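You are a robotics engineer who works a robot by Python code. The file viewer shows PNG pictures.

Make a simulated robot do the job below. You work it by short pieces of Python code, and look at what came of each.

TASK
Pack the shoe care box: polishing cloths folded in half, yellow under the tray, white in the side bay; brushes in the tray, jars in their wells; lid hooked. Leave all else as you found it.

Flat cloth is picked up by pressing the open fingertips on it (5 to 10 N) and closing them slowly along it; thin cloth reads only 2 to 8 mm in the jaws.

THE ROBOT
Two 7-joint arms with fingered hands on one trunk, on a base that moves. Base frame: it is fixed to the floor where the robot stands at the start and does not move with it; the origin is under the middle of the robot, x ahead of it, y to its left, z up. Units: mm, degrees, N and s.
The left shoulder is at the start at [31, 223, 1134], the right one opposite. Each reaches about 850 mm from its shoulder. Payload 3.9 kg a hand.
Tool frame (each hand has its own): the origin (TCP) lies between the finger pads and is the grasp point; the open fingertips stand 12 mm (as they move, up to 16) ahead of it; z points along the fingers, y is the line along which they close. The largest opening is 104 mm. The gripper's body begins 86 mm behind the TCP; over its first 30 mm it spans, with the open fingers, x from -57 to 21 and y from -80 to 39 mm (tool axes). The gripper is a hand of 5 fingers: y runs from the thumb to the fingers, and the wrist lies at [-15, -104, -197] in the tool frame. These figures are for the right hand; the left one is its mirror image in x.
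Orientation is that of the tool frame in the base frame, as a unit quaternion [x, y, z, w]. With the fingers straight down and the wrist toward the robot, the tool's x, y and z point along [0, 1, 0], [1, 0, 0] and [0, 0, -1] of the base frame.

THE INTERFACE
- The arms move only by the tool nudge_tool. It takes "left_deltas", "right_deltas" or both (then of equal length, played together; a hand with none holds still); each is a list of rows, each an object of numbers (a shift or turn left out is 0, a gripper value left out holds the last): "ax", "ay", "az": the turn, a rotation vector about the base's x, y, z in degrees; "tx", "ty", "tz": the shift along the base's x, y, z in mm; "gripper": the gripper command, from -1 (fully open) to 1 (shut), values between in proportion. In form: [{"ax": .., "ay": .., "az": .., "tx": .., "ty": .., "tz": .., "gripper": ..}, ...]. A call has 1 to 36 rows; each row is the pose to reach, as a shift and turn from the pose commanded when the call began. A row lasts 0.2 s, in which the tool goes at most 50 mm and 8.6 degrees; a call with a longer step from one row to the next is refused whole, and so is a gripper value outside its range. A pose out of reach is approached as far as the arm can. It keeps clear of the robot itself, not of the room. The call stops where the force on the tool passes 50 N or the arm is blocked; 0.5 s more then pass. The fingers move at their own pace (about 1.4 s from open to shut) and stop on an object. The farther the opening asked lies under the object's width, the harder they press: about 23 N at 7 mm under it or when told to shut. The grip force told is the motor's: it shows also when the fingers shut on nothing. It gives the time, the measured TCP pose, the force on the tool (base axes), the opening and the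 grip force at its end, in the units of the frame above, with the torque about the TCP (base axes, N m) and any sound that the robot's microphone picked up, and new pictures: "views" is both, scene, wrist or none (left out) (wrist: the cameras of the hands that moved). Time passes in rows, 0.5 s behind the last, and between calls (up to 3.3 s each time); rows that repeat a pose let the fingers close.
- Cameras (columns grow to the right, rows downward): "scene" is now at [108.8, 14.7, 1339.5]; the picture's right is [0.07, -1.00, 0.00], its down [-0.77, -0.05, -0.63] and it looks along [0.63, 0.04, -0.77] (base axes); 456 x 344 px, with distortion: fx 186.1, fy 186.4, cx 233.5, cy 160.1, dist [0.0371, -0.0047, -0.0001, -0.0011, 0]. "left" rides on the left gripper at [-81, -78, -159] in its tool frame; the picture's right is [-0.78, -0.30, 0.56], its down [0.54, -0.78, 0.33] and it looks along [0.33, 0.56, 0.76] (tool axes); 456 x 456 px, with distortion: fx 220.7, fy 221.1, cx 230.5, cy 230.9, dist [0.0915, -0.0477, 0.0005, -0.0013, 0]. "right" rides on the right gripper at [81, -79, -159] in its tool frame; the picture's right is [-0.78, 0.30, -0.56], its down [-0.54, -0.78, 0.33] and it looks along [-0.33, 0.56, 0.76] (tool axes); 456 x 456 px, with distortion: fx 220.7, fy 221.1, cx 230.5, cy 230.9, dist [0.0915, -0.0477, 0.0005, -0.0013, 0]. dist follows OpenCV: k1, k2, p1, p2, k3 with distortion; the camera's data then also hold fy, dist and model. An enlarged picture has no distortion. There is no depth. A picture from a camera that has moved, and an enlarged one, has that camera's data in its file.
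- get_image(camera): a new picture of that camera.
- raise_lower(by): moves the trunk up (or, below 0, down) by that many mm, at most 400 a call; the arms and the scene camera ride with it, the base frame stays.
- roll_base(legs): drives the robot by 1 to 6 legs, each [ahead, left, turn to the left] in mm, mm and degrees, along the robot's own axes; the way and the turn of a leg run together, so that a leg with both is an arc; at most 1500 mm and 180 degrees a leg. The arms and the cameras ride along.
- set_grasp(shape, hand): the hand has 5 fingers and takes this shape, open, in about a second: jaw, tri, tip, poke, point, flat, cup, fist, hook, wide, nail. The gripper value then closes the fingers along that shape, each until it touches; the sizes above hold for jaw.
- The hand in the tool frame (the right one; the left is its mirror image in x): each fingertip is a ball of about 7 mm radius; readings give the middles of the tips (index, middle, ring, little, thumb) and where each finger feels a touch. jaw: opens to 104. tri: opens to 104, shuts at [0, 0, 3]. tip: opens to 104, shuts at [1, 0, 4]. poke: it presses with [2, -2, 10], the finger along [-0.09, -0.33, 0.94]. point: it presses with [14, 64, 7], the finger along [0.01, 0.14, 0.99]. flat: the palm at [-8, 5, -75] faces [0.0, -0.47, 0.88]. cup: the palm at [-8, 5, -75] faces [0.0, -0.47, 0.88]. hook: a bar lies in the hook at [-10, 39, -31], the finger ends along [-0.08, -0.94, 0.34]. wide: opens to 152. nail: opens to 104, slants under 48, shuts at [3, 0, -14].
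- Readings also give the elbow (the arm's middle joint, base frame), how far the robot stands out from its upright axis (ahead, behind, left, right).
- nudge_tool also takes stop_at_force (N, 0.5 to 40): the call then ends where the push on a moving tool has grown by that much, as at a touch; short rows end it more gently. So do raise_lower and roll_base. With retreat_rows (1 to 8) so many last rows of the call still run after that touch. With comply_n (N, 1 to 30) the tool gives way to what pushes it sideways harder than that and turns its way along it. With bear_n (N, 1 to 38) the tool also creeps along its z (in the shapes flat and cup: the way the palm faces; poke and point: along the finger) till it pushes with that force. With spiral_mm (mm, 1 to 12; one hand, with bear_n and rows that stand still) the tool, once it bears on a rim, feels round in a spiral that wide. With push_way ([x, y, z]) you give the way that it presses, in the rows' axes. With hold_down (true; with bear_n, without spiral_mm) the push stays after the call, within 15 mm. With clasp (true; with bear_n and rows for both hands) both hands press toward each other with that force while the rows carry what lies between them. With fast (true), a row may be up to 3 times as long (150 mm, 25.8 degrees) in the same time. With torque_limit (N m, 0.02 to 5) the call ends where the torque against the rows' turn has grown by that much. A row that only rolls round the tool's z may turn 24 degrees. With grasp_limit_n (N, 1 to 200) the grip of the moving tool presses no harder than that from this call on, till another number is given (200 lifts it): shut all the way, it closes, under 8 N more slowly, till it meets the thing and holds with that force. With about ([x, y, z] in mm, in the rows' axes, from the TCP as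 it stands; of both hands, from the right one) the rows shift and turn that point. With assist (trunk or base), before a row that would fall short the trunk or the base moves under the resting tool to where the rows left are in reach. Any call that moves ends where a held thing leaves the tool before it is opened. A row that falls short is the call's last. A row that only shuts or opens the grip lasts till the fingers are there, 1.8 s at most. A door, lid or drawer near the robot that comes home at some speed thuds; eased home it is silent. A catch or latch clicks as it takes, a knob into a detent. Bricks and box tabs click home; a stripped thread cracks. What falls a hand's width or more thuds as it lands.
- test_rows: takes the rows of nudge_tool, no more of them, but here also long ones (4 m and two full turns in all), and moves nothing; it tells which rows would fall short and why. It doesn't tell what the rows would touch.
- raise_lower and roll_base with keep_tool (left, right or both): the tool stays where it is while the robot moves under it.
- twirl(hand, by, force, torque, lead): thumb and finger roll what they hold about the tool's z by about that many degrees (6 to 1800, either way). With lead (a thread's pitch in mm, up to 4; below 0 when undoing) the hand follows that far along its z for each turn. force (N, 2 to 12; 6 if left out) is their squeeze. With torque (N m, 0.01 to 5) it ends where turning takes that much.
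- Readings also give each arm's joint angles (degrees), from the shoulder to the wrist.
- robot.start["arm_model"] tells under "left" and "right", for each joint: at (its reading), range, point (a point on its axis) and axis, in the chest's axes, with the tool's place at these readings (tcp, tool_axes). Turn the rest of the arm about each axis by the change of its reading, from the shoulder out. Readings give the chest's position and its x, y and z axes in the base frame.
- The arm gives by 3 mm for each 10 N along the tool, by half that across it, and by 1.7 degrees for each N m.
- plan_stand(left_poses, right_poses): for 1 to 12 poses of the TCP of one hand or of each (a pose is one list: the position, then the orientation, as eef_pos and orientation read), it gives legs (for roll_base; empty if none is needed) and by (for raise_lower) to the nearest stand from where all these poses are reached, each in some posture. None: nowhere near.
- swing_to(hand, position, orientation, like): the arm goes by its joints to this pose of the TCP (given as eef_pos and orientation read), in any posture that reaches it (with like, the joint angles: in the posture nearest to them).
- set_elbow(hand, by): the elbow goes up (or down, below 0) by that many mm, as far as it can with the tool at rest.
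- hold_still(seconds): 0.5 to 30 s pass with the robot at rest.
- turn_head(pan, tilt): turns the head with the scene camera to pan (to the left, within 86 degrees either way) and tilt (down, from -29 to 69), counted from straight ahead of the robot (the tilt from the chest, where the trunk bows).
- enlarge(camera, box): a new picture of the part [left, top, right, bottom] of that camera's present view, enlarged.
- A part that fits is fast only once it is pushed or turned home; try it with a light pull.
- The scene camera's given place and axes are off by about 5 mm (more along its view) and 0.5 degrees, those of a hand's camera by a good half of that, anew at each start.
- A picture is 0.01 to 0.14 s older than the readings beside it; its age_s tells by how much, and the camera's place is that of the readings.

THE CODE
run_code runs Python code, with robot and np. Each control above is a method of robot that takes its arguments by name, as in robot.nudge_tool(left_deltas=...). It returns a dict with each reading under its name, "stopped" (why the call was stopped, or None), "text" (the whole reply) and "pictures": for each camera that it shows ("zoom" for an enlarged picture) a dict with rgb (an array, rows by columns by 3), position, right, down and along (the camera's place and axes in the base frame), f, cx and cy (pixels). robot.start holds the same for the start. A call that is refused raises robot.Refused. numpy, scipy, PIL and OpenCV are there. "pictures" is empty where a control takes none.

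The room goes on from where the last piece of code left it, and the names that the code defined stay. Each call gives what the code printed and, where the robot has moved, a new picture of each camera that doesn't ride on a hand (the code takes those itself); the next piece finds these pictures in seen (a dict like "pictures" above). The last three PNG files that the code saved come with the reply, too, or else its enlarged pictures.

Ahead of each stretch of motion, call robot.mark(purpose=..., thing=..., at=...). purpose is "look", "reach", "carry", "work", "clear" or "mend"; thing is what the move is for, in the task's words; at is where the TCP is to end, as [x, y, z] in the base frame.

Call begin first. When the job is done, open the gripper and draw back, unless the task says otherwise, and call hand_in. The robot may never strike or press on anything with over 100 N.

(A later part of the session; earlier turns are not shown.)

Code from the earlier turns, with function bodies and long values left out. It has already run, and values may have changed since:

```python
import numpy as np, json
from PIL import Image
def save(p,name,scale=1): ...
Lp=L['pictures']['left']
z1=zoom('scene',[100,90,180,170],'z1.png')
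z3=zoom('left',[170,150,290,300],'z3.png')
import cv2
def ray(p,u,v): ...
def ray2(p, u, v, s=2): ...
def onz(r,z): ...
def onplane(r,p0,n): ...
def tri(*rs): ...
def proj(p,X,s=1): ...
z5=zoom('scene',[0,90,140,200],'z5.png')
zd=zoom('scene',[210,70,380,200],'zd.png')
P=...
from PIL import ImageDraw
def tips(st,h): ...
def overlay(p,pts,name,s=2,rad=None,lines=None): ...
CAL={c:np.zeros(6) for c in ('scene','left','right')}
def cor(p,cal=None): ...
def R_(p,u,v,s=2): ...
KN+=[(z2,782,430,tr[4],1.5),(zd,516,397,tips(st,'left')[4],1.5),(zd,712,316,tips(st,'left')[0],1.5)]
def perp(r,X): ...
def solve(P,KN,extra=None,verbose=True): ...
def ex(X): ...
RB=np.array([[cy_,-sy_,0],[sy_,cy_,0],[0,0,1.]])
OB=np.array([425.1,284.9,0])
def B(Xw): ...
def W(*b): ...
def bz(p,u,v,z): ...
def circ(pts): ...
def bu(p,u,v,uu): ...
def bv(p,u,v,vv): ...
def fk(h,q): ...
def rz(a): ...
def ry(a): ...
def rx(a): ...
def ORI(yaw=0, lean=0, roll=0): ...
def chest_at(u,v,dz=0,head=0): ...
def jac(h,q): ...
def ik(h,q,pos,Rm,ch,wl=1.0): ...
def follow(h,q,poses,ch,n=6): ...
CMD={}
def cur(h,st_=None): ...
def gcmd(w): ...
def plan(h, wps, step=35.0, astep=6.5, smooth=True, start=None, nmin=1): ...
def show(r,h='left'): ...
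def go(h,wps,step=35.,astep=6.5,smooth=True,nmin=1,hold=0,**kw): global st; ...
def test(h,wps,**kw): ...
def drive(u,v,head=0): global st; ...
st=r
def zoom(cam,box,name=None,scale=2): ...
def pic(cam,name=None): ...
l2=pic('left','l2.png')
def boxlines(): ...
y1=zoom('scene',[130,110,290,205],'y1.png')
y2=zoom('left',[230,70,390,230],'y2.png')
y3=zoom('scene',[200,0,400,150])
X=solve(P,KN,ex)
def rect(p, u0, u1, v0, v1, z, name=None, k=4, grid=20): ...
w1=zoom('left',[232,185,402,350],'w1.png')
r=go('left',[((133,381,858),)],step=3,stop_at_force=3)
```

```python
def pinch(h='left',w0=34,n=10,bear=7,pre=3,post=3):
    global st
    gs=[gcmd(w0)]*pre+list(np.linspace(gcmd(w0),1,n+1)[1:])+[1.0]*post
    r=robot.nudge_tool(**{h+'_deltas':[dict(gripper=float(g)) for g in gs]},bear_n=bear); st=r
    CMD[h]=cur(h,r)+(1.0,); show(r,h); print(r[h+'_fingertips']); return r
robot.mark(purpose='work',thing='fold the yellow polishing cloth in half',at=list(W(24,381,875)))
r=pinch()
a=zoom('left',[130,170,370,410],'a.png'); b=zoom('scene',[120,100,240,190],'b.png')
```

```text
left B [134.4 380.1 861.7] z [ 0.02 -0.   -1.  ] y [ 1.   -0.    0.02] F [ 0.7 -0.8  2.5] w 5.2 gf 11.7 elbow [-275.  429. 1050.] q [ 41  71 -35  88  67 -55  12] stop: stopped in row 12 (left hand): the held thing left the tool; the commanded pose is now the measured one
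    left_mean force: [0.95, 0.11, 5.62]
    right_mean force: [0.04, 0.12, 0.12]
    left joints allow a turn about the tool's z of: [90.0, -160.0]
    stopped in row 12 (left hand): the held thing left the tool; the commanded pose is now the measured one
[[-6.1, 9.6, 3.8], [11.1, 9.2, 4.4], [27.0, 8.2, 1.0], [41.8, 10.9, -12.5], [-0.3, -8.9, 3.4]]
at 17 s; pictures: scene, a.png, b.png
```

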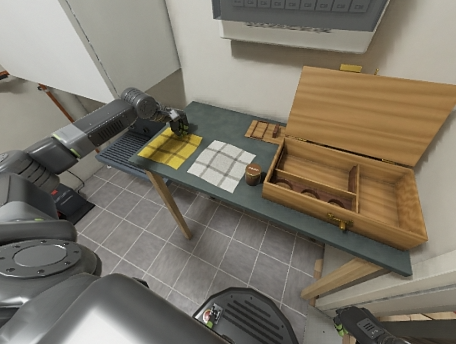

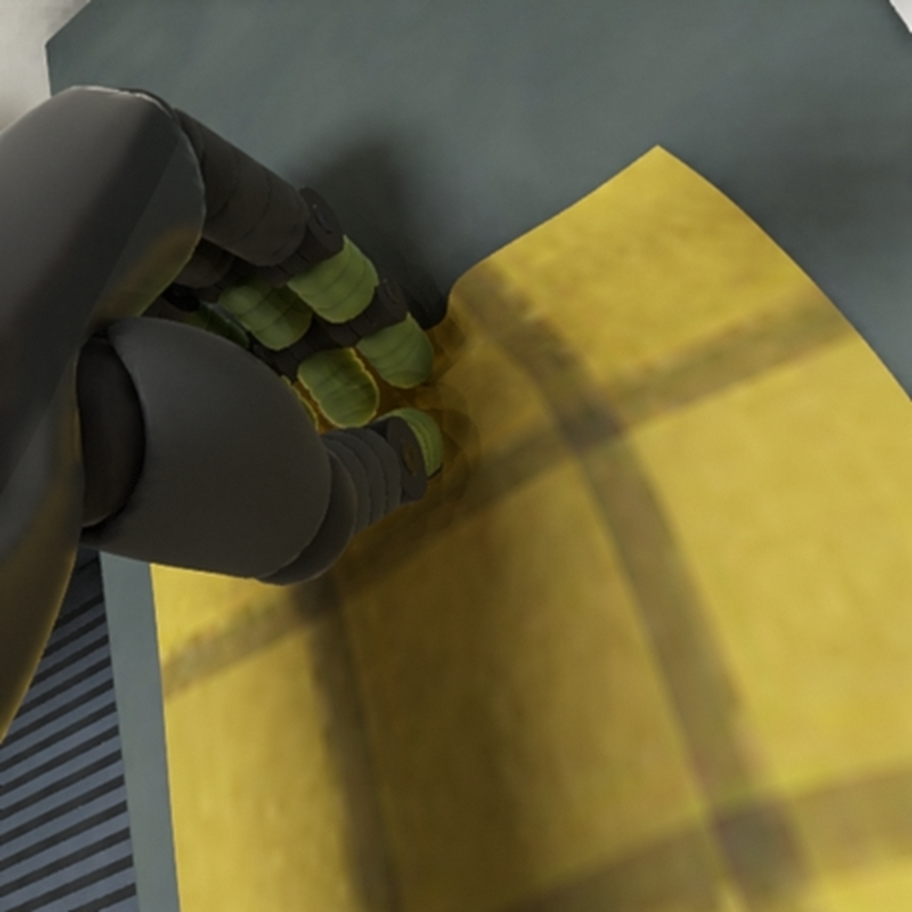

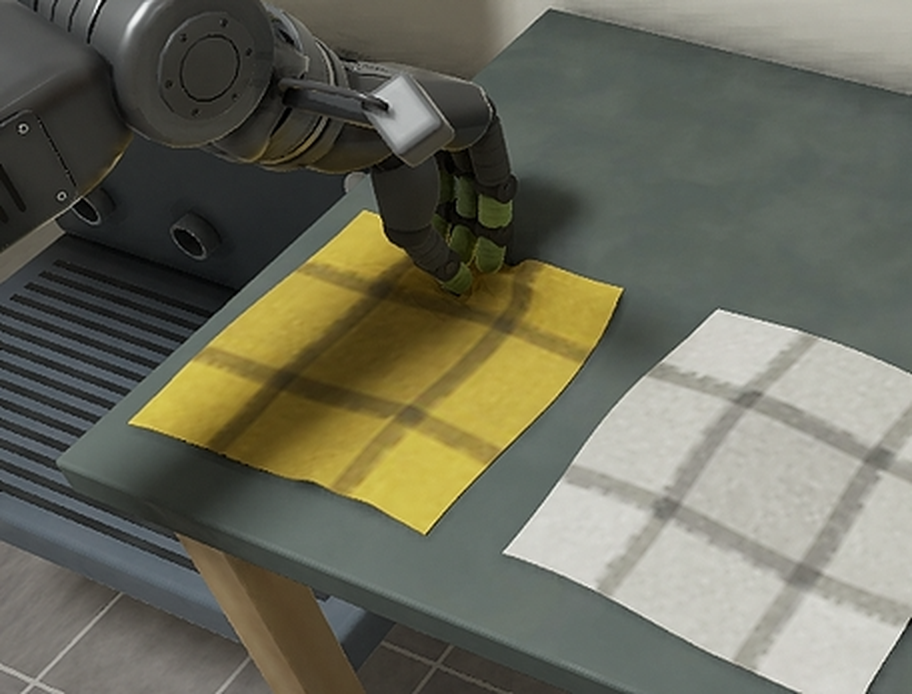

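```python
print(st['text'])
a=zoom('left',[205,240,285,320],'a.png'); b=zoom('scene',[160,118,210,152],'b.png')
```

```text
time: 17.2
left_eef_pos: [522.1, 676.2, 861.7]
left_orientation: [0.673, 0.74, 0.007, 0.007]
left_contact_force: [0.8, -0.7, 2.5]
left_mean force: [0.95, 0.11, 5.62]
left_ft_torque: [0.0, 0.0, 0.0]
left_grip_width: 5.2
left_grasp_force: 11.7
left_shape: jaw
left_fingertips: [[-6.1, 9.6, 3.8], [11.1, 9.2, 4.4], [27.0, 8.2, 1.0], [41.8, 10.9, -12.5], [-0.3, -8.9, 3.4]]
left_joint angles: [40.7, 70.7, -34.7, 88.2, 67.4, -55.4, 11.7]
left_elbow: [110.1, 685.6, 1050.1]
right_eef_pos: [267.0, -55.5, 646.9]
right_orientation: [0.337, 0.933, -0.121, -0.044]
right_contact_force: [0.6, 0.3, -0.2]
right_mean force: [0.04, 0.12, 0.12]
right_ft_torque: [0.03, 0.03, -0.02]
right_grip_width: 20.3
right_grasp_force: 0.1
right_shape: jaw
right_fingertips: [[6.2, 16.5, 4.1], [-10.8, 18.1, 4.1], [-27.0, 18.0, -1.3], [-43.0, 20.0, -12.5], [0.0, -17.3, 3.6]]
right_joint angles: [45.0, 67.6, -103.1, 128.1, -164.2, 44.2, -136.4]
right_elbow: [209.0, -358.7, 1023.6]
left joints allow a turn about the tool's z of: [90.0, -160.0]
trunk travel left (down, up): [-251.0, 140.0]
robot x, y, heading: [42.5, 147.2, 4.7]
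stands out: [574.0, 394.0, 594.0, 587.0]
chest position: [33.3, 146.2, 1136.6]
chest axes: [[0.9938, 0.0853, -0.0718], [-0.0856, 0.9963, -0.0001], [0.0716, 0.0063, 0.9974]]
head pan, tilt: [24.9, 44.9]
stopped in row 12 (left hand): the held thing left the tool; the commanded pose is now the measured one
at 17 s; pictures: a.png, b.png
```

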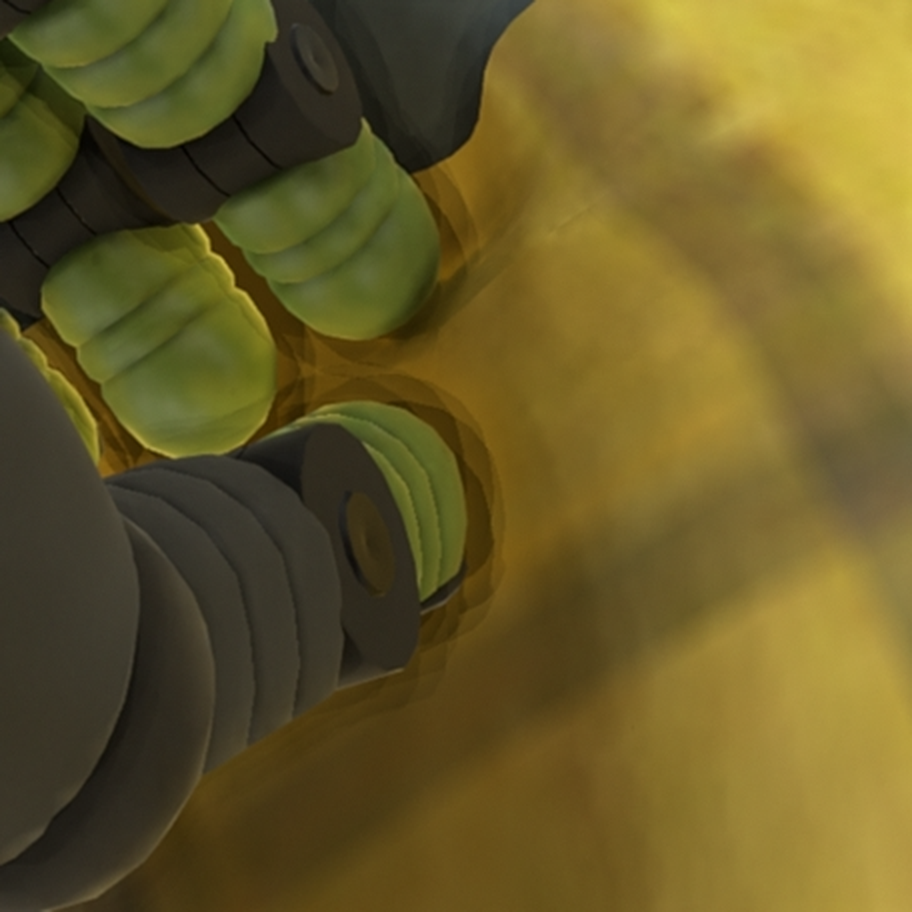

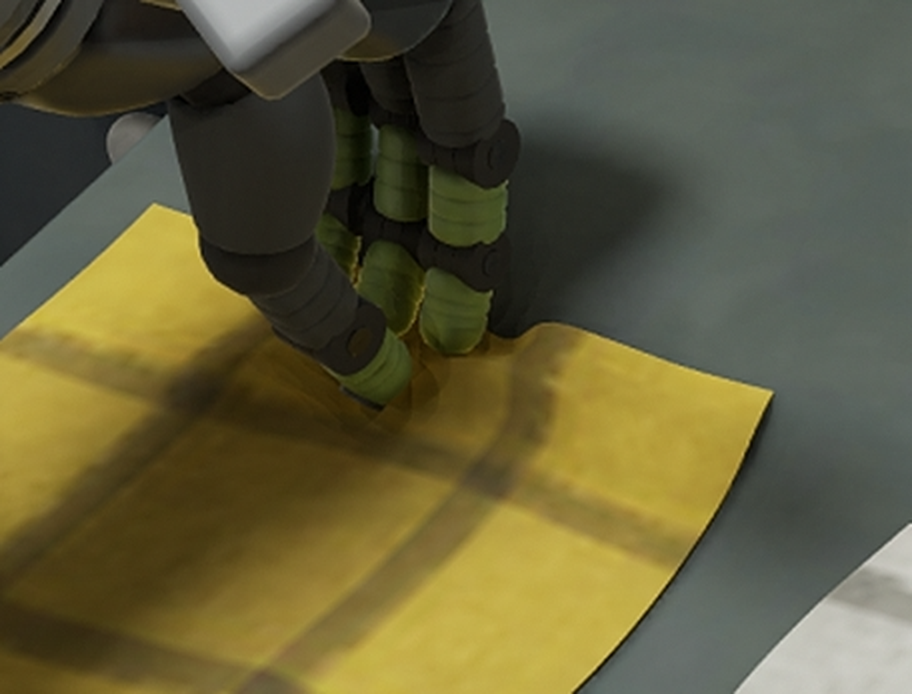

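```python
r=go('left',[((134.4,380,862),ORI(),1.0),((132,380,875),ORI(),1.0),((118,381,900),ORI(0,5),1.0)],step=6)
print(r['left_fingertips'])
a=zoom('left',[130,170,370,410],'a.png'); b=zoom('scene',[120,100,240,190],'b.png')
```

```text
left B [134.2 380.3 863.4] z [-0.  0. -1.] y [ 1. -0. -0.] F [-0.7 -0.1  0.3] w 0.0 gf 0.0 elbow [-272.  426. 1047.] q [ 42  70 -35  88  68 -57  11] stop: stopped in row 3 (left hand): the held thing left the tool; the commanded pose is now the measured one
    left joints allow a turn about the tool's z of: [90.0, -160.0]
    stopped in row 3 (left hand): the held thing left the tool; the commanded pose is now the measured one
[[-7.3, 7.7, 5.3], [10.7, 4.2, 5.0], [26.9, -0.1, -0.4], [43.5, 1.2, -12.0], [-1.0, -1.2, 3.1]]
at 19 s; pictures: scene, a.png, b.png
```

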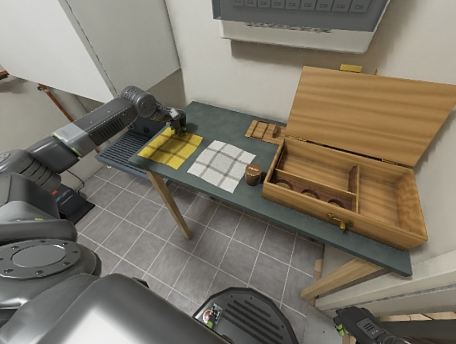

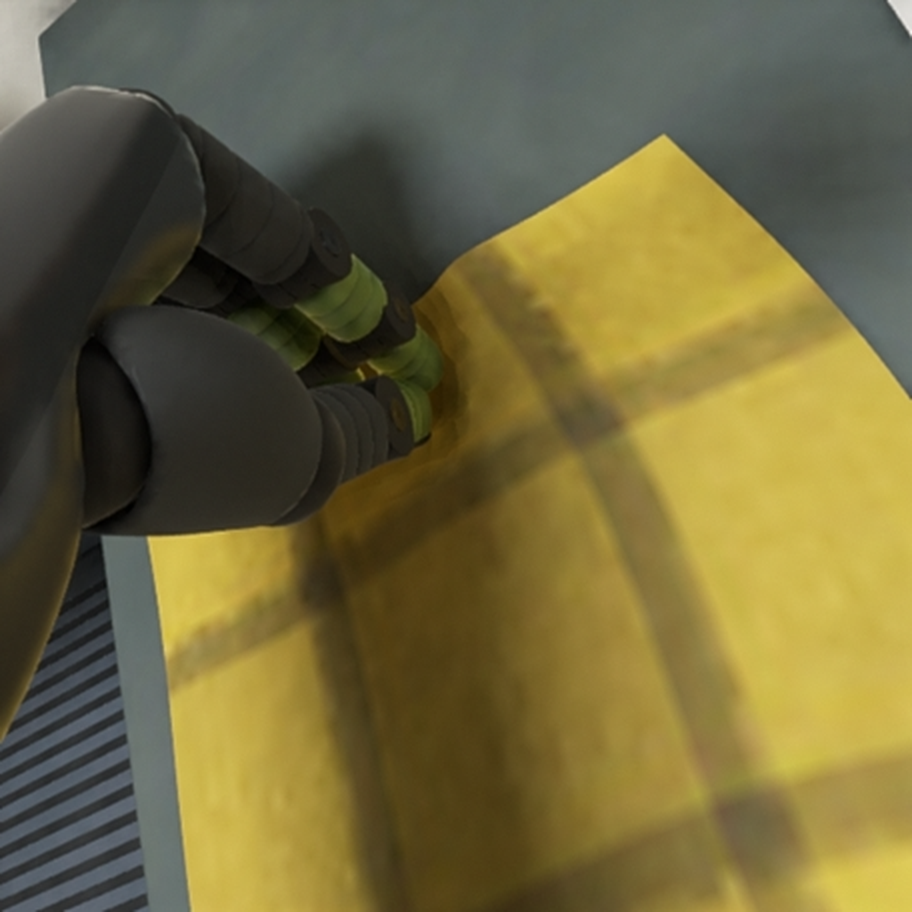

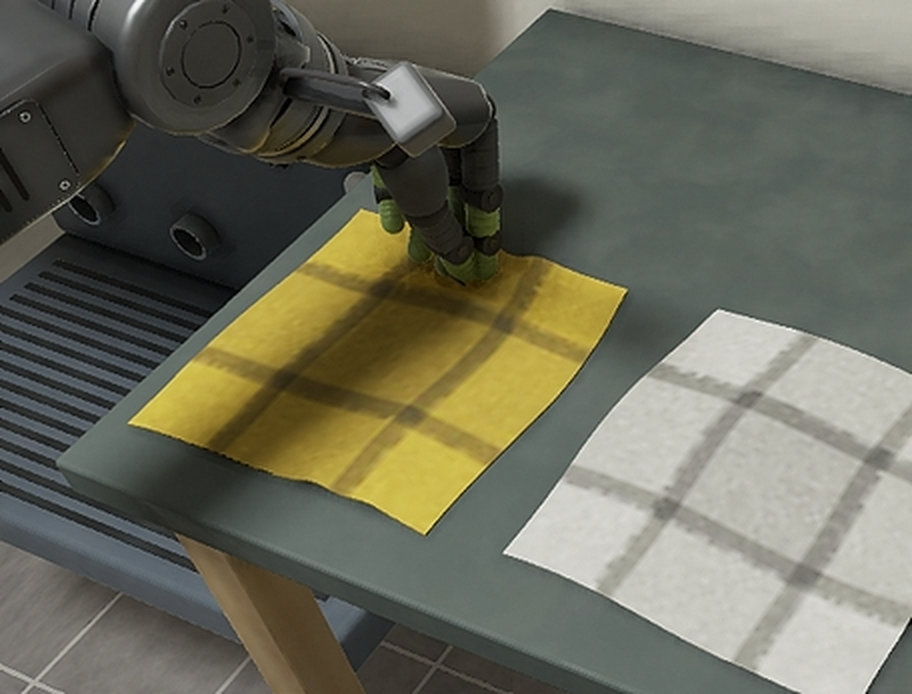

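```python
robot.mark(purpose='mend',thing='yellow polishing cloth',at=list(W(73,381,864)))
r=go('left',[((130,380,880),ORI(),0.8),((74,381,882),ORI(),gcmd(76))],step=12,hold=1)
print(r['left_fingertips'])
a=zoom('left',[130,150,400,420],'a.png'); b=zoom('scene',[120,100,240,190],'b.png')
rect(b,-50,190,270,510,851,'c.png');
```

```text
left B [ 73.5 380.4 881.8] z [-0.  0. -1.] y [ 1. -0. -0.] F [-0.7 -0.6  0. ] w 74.4 gf 0.0 elbow [-329.  451. 1110.] q [ 31  86 -34 101  74 -49  18] stop: None
    left joints allow a turn about the tool's z of: [160.0, -170.0]
[[-5.9, 44.2, 4.1], [10.6, 43.8, 3.2], [26.8, 45.4, -1.3], [42.8, 45.7, -14.1], [0.1, -45.4, 3.0]]
at 21 s; pictures: scene, a.png, b.png, c.png
```

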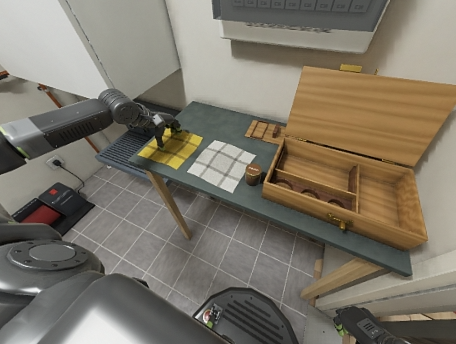

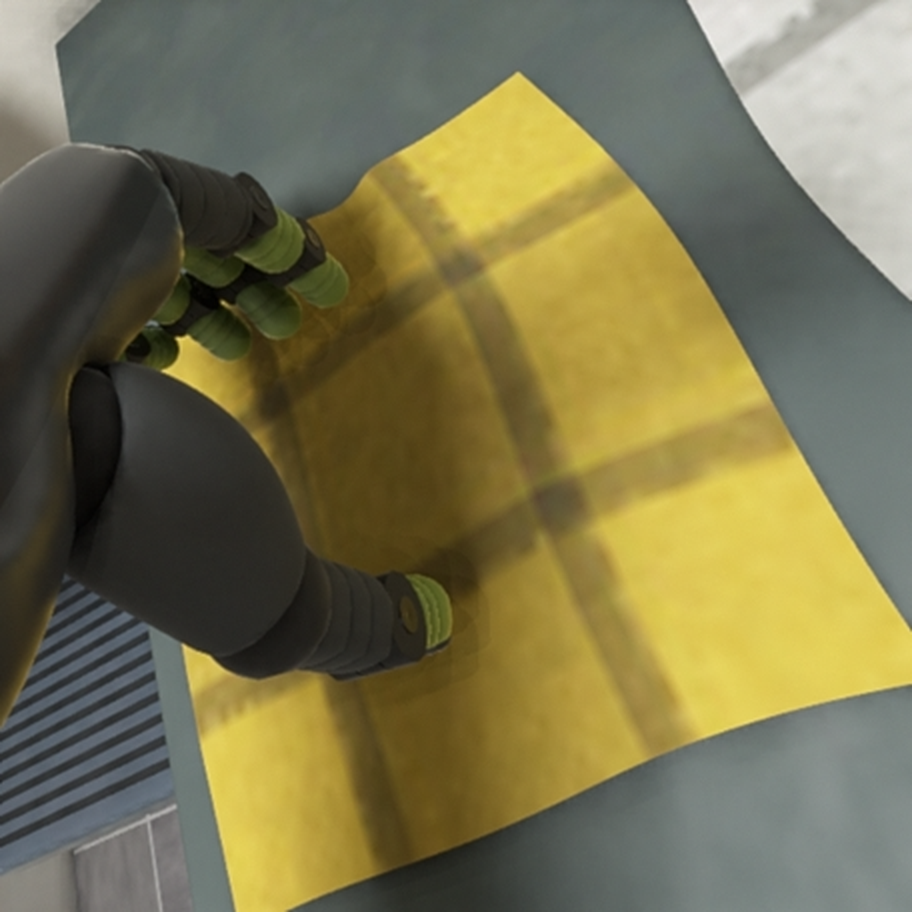

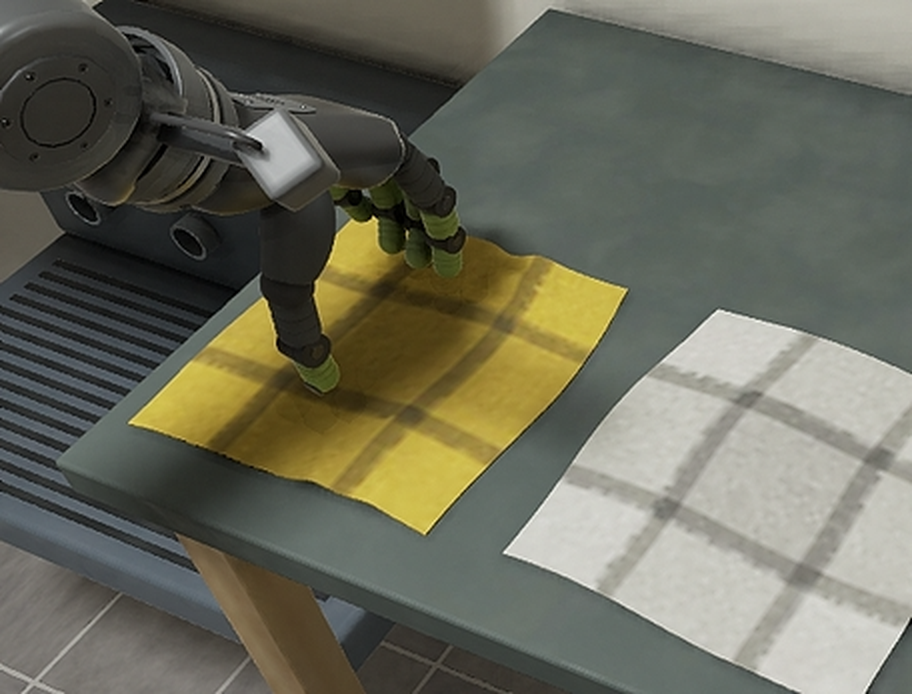

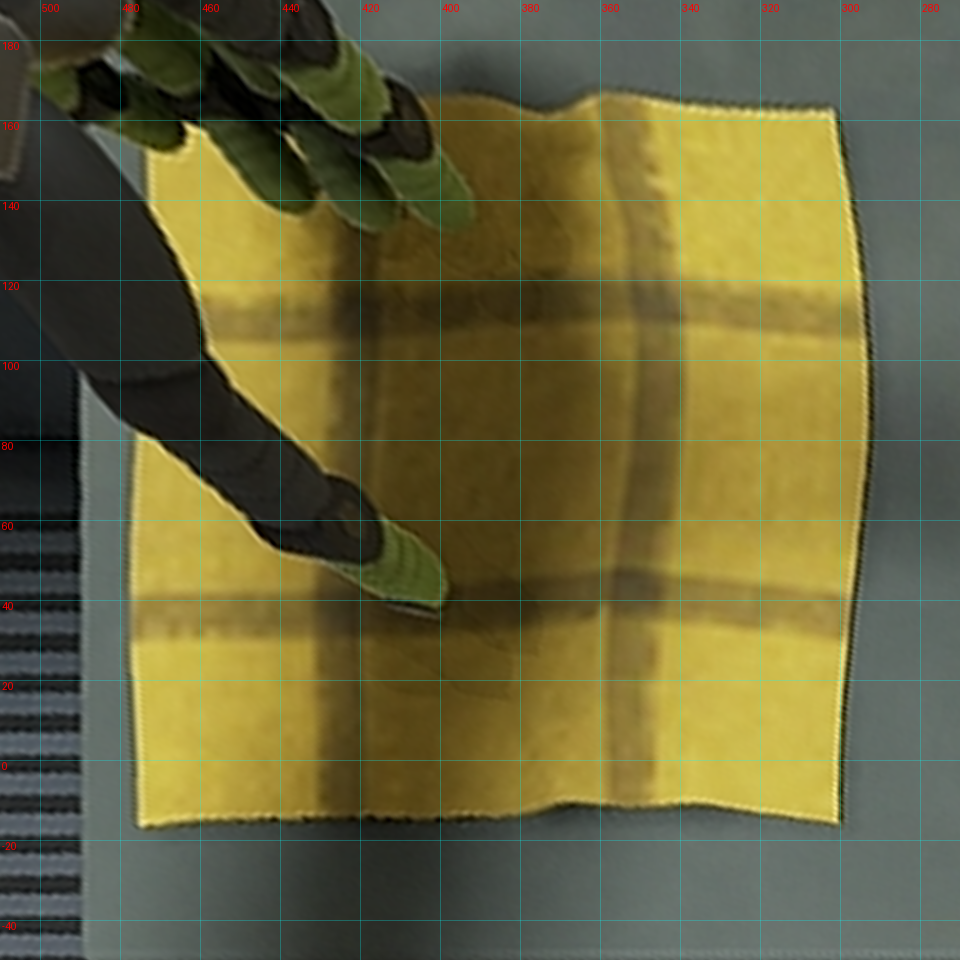

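```python
robot.mark(purpose='work',thing='fold the yellow polishing cloth in half',at=list(W(76,383,862)))
r=go('left',[((76,383,868),),((76,383,859),)],step=4,stop_at_force=4)
r=pinch(w0=76,n=16,bear=8,pre=3,post=3)
a=zoom('left',[130,150,400,420],'a.png'); b=zoom('scene',[120,100,240,190],'b.png')
```

```text
left B [ 75.9 382.8 861.5] z [ 0.  0. -1.] y [ 1. -0.  0.] F [-0.7  0.3  3.5] w 75.3 gf 0.1 elbow [-324.  449. 1103.] q [ 30  84 -35 100  72 -46  18] stop: None
    left joints allow a turn about the tool's z of: [160.0, -170.0]
left B [ 77.5 379.9 863. ] z [ 0.01 -0.   -1.  ] y [ 1.   -0.    0.01] F [ 2.8 -1.5  8.3] w 3.2 gf 23.0 elbow [-324.  447. 1100.] q [ 30  84 -35  99  72 -46  18] stop: None
    left_mean force: [1.17, 0.36, 7.46]
    right_mean force: [-0.02, -0.06, 0.03]
    left joints allow a turn about the tool's z of: [160.0, -170.0]
[[-3.7, 10.8, 3.8], [9.6, 2.2, 2.9], [26.7, 0.8, 1.8], [41.7, 2.9, -12.0], [-1.5, -0.2, -0.4]]
at 29 s; pictures: scene, a.png, b.png
```

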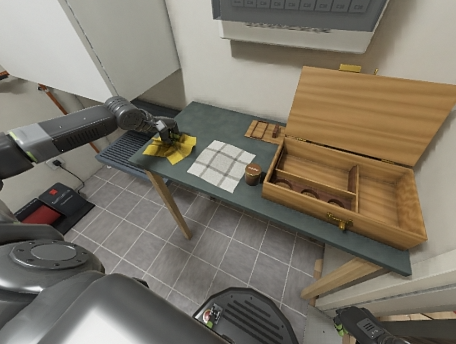

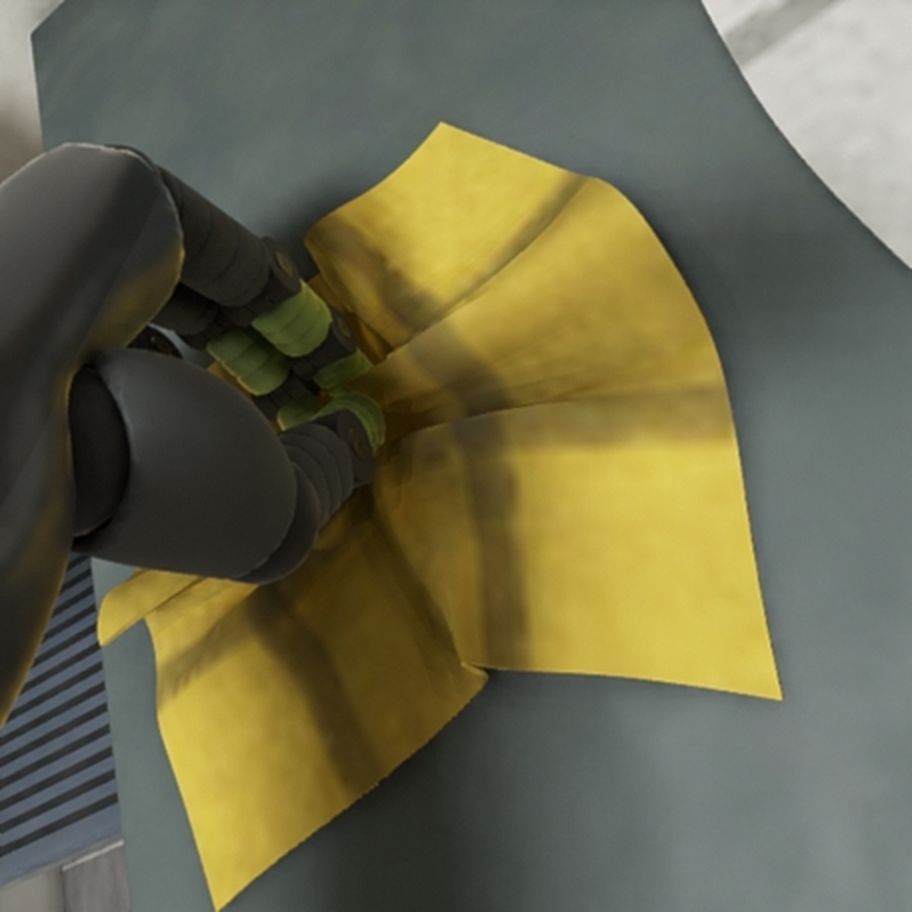

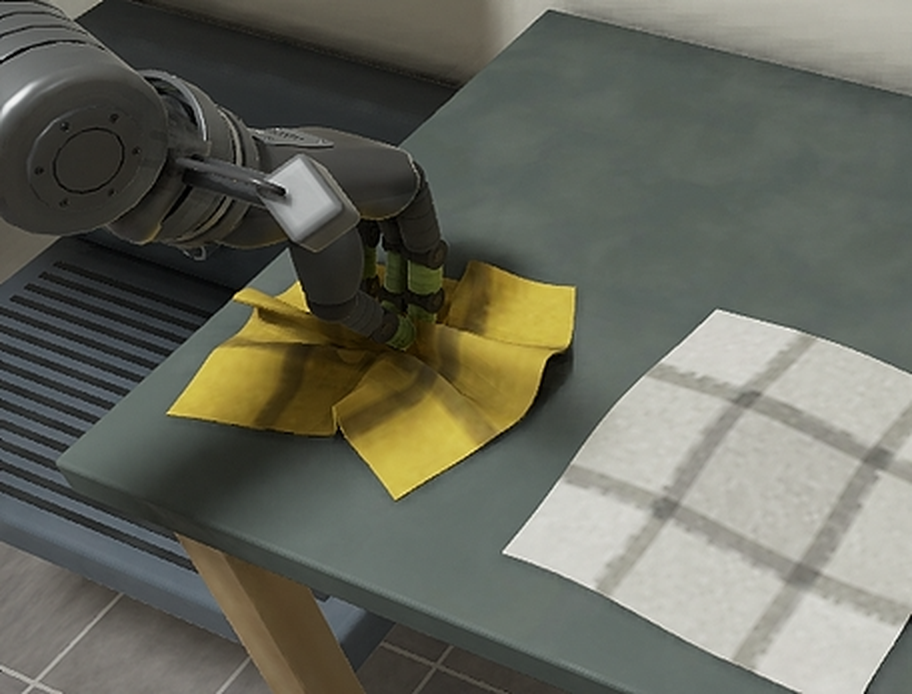

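```python
r=go('left',[((77,381,905),ORI(),1.0)],step=8)
print(r['left_fingertips'])
a=zoom('left',[130,150,400,420],'a.png'); b=zoom('scene',[120,100,240,190],'b.png')
```

```text
left B [ 75.  382.  897.8] z [-0.01 -0.01 -1.  ] y [ 1.    0.01 -0.01] F [ 0.3 -0.7 -0.1] w 2.8 gf 23.0 elbow [-327.  451. 1110.] q [ 33  86 -32 100  76 -52  18] stop: None
    left joints allow a turn about the tool's z of: [160.0, -170.0]
[[-3.7, 10.8, 3.8], [9.7, 2.6, 3.8], [27.7, 0.0, 1.3], [42.8, 2.4, -12.3], [-2.5, -1.2, -1.2]]
at 31 s; pictures: scene, a.png, b.png
```

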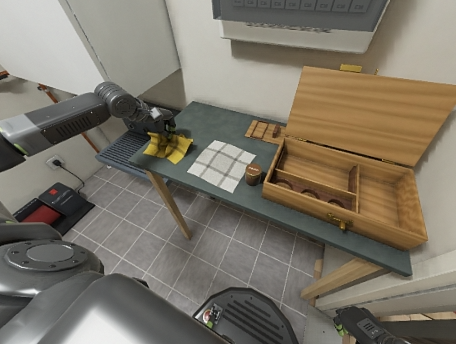

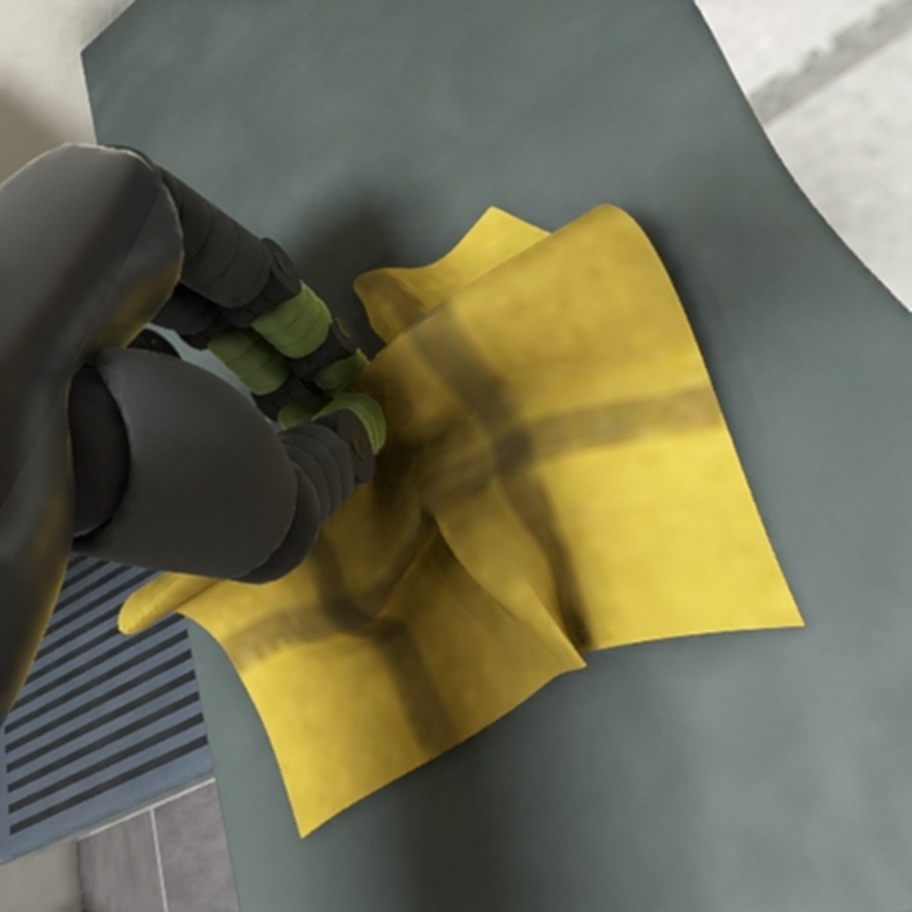

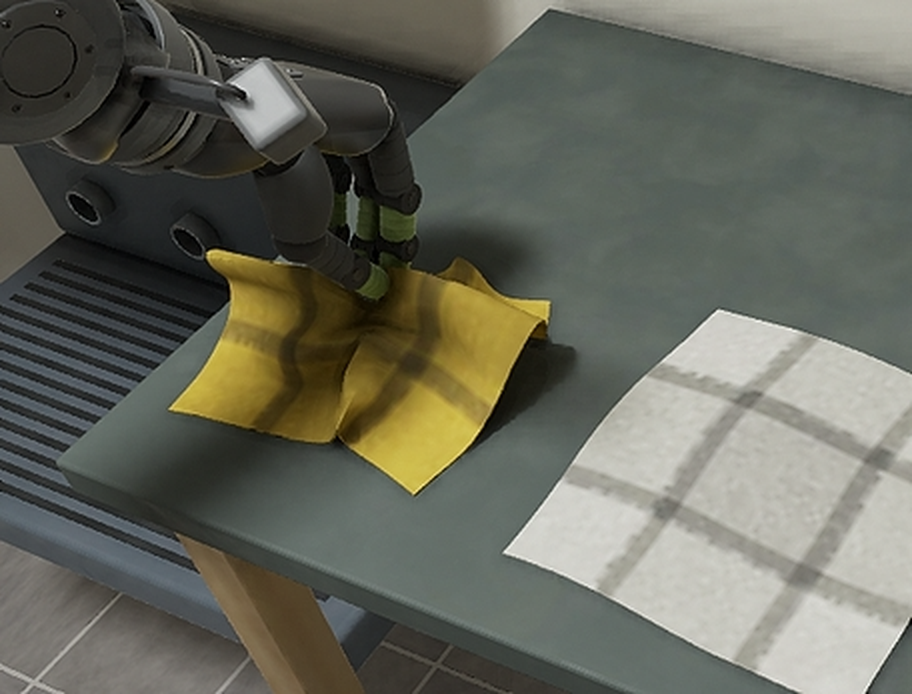

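```python
r=go('left',[((77,381,945),ORI(),1.0)],step=8)
a=zoom('left',[130,150,400,420],'a.png'); b=zoom('scene',[120,95,240,185],'b.png')
```

```text
left B [ 74.3 382.5 937.1] z [-0.01 -0.01 -1.  ] y [ 1.    0.01 -0.01] F [ 0.2 -0.4 -0.4] w 2.8 gf 23.1 elbow [-324.  448. 1113.] q [ 36  86 -29 101  78 -58  16] stop: None
    left joints allow a turn about the tool's z of: [110.0, -180.0]
at 33 s; pictures: scene, a.png, b.png
```

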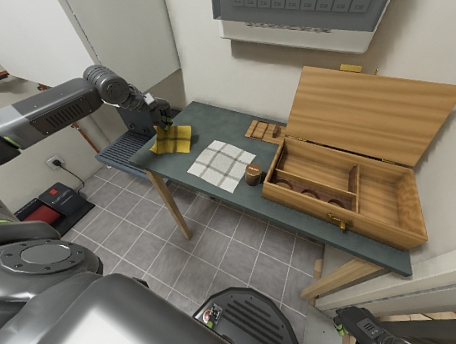

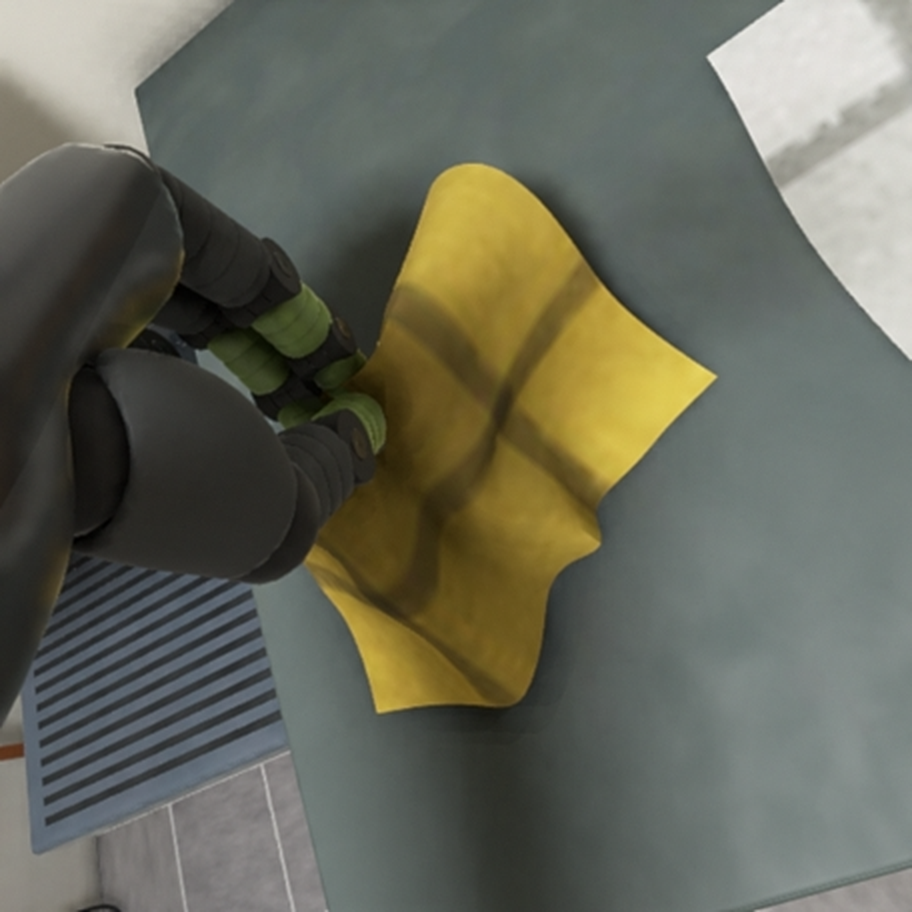

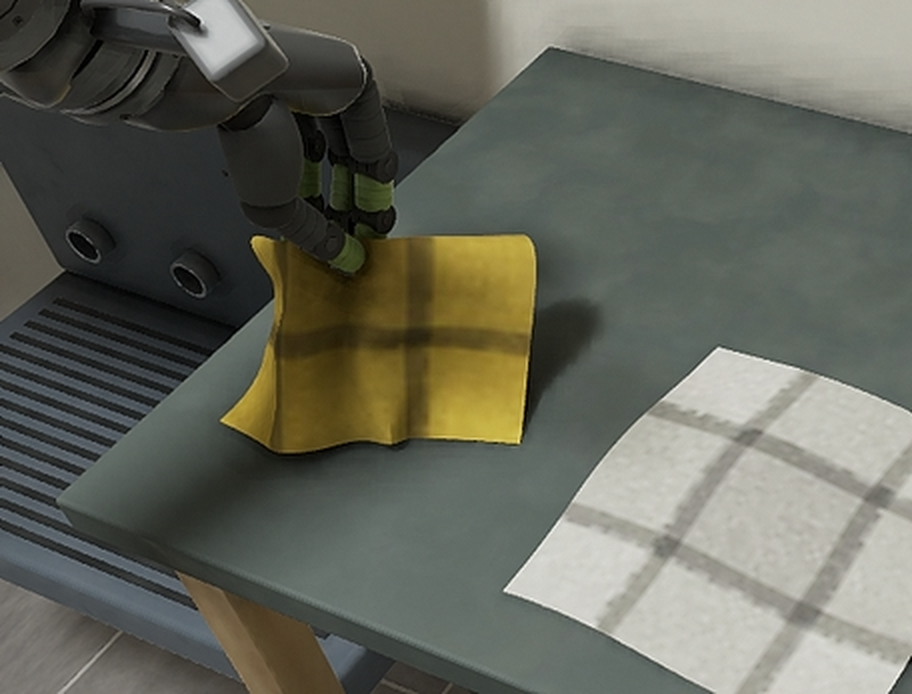

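```python
def ex2(X): return ex(X)+[(X['fl_bot'][2]-850.0)/0.4,(X['fr_bot'][2]-850.0)/0.4]
X=solve(P,KN,ex2,verbose=False); print(CAL)
for n in ('hr1','hl1','rr_in_top','rr_in_bot','rl_in_top','fl_bot','fr_bot','divT','div_rear','lid_tl','tab_l','hookpin','jartop','trayFL','trayRL','hnear','cloth2','cloth1','wh','wh3'): print(n,B(X[n]))
def T(*obs):
    x,e=tri(*[R_(*o) for o in obs]); return B(x).round(1),e
print('ridge R',T((a,472,165),(b,530,237)),'corner R',T((a,717,377),(b,521,443)),'corner L',T((a,378,712),(b,221,421)),'bulge',T((a,515,703),(b,283,453)),'mid',T((a,600,543),(b,393,445)),'cross',T((a,503,412),(b,415,337)))
```

```text
{'scene': array([-7.5 , -5.72, -2.24,  0.14, -0.16, -0.52]), 'left': array([ 0.66, -0.48, -0.89,  0.35,  0.31,  0.06]), 'right': array([ 4.8 ,  0.37, -3.44, -0.13, -0.44, -0.33])}
hr1 [ 204.29 -280.88  932.33]
hl1 [202.54 -45.36 933.53]
rr_in_top [ 195.81 -347.48  929.77]
rr_in_bot [ 195.48 -347.02  858.91]
rl_in_top [197.31  -6.9  929.31]
fl_bot [ -0.28  -0.76 850.11]
fr_bot [  -0.31 -355.26  850.03]
divT [  78.06 -232.12  902.08]
div_rear [ 193.11 -234.23  903.93]
lid_tl [ 297.61   -0.26 1116.11]
tab_l [ 305.01  -93.2  1130.36]
hookpin [ -11.06 -177.21  901.3 ]
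jartop [ 46.18  44.71 910.09]
trayFL [229.75 147.71 858.02]
trayRL [337.1  151.91 859.82]
hnear [260.02  40.   886.64]
cloth2 [-23.57  83.87 853.37]
cloth1 [150.51  71.54 854.65]
wh [-10.87 259.95 852.47]
wh3 [165.04 248.67 853.19]
ridge R (array([134.3, 326.6, 921.6]), array([0.2, 0.2])) corner R (array([ 68.7, 304.4, 852.1]), array([0.4, 0.4])) corner L (array([ 23.4, 451.5, 850.3]), array([0.5, 0.5])) bulge (array([ 11.1, 399.3, 861.1]), array([0.5, 0.5])) mid (array([ 40.4, 357.9, 855.7]), array([0.4, 0.4])) cross (array([ 74.2, 356.3, 897.8]), array([0.7, 0.7]))
at 33 s; pictures: none, as the robot has not moved
```

```python
robot.mark(purpose='carry',thing='yellow polishing cloth, to the bay under the tray',at=list(W(108,-119,875)))
r=go('left',[((80,360,1000),ORI(),1.0),((95,200,1045),ORI(),1.0),((120,0,1048),ORI(),1.0),((135,-119,1045),ORI(),1.0)],step=25)
a=zoom('left',[110,120,440,450],'a.png'); b=zoom('scene',[270,60,430,220],'b.png')
```

```text
left B [ 133.  -116.1 1036.8] z [-0.01 -0.   -1.  ] y [ 1.   -0.   -0.01] F [0.  0.3 0.2] w 2.5 gf 22.9 elbow [ -36.  175. 1125.] q [  91   13  -68   93   52 -101   70] stop: None
    left joints allow a turn about the tool's z of: [140.0, -90.0]
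at 40 s; pictures: scene, a.png, b.png
```

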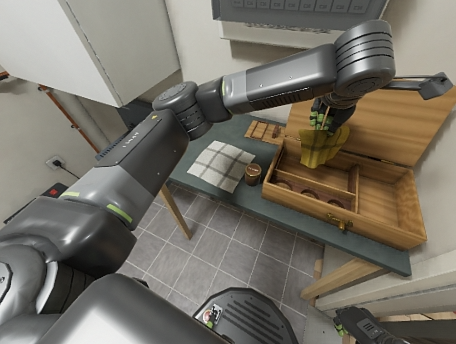

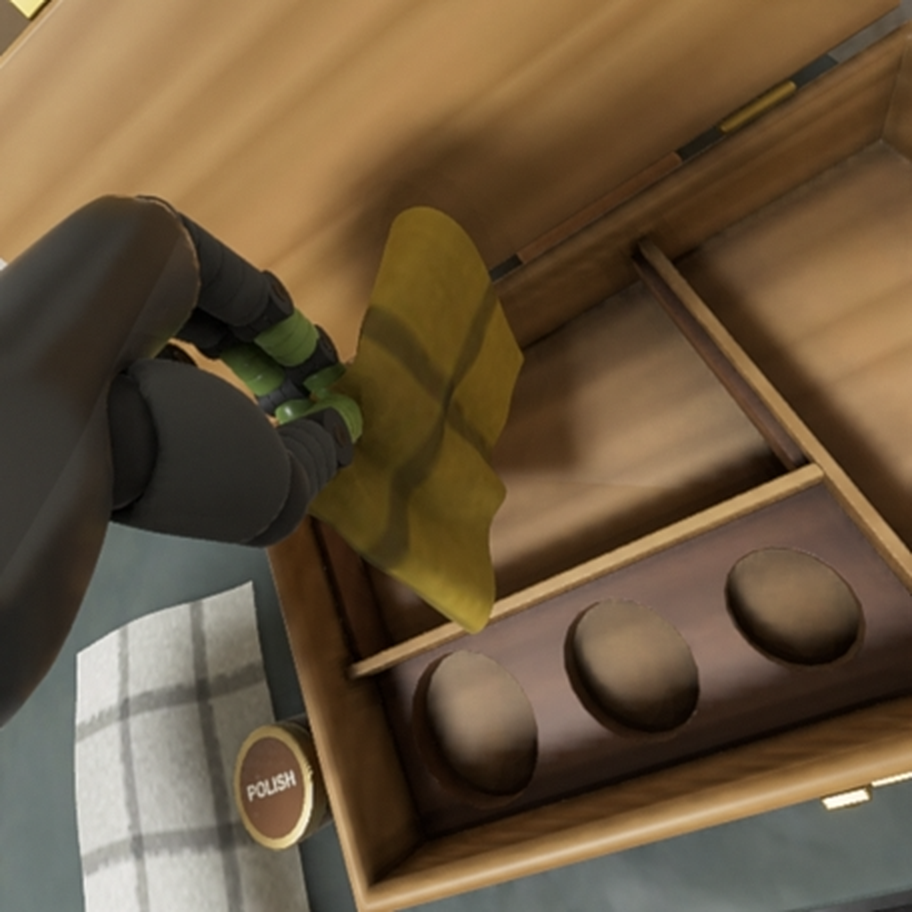

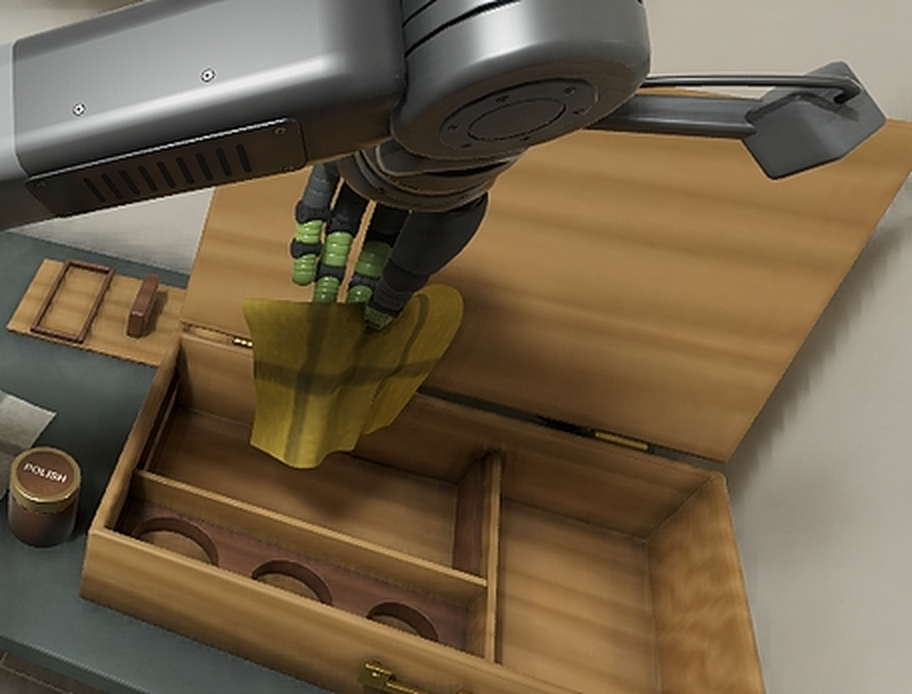

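```python
CMD['left']=cur('left')+(1.0,)
print('ridge R',T((a,425,208),(b,447,287)),'corner R',T((a,524,358),(b,388,424)),'bulge',T((a,478,630),(b,300,466)),'mid',T((a,505,492),(b,352,448)),'cross',T((a,445,405),(b,398,372)))
print('ridge L',[bz(b,244,299,z) for z in (1020,1030,1040)],'corner L',[bz(b,251,443,z) for z in (930,945,960)])
b2=zoom('scene',[300,100,370,160],'b.png'); a2=zoom('left',[200,190,330,350],'a.png')
```

```text
ridge R (array([ 208.8, -165.3, 1008.5]), array([6.9, 6.9])) corner R (array([ 165.9, -161.4,  924.9]), array([3.2, 3.2])) bulge (array([  70.4, -106.3,  962.5]), array([0.9, 0.9])) mid (array([ 110.5, -134.7,  950. ]), array([0.3, 0.3])) cross (array([ 134.3, -142.3,  999. ]), array([0.2, 0.2]))
ridge L [array([ 139.49,  -44.79, 1020.  ]), array([ 126.33,  -45.21, 1030.  ]), array([ 113.17,  -45.63, 1040.  ])] corner L [array([109.12, -76.59, 930.  ]), array([ 94.72, -75.95, 945.  ]), array([ 80.31, -75.3 , 960.  ])]
at 40 s; pictures: b.png, a.png
```

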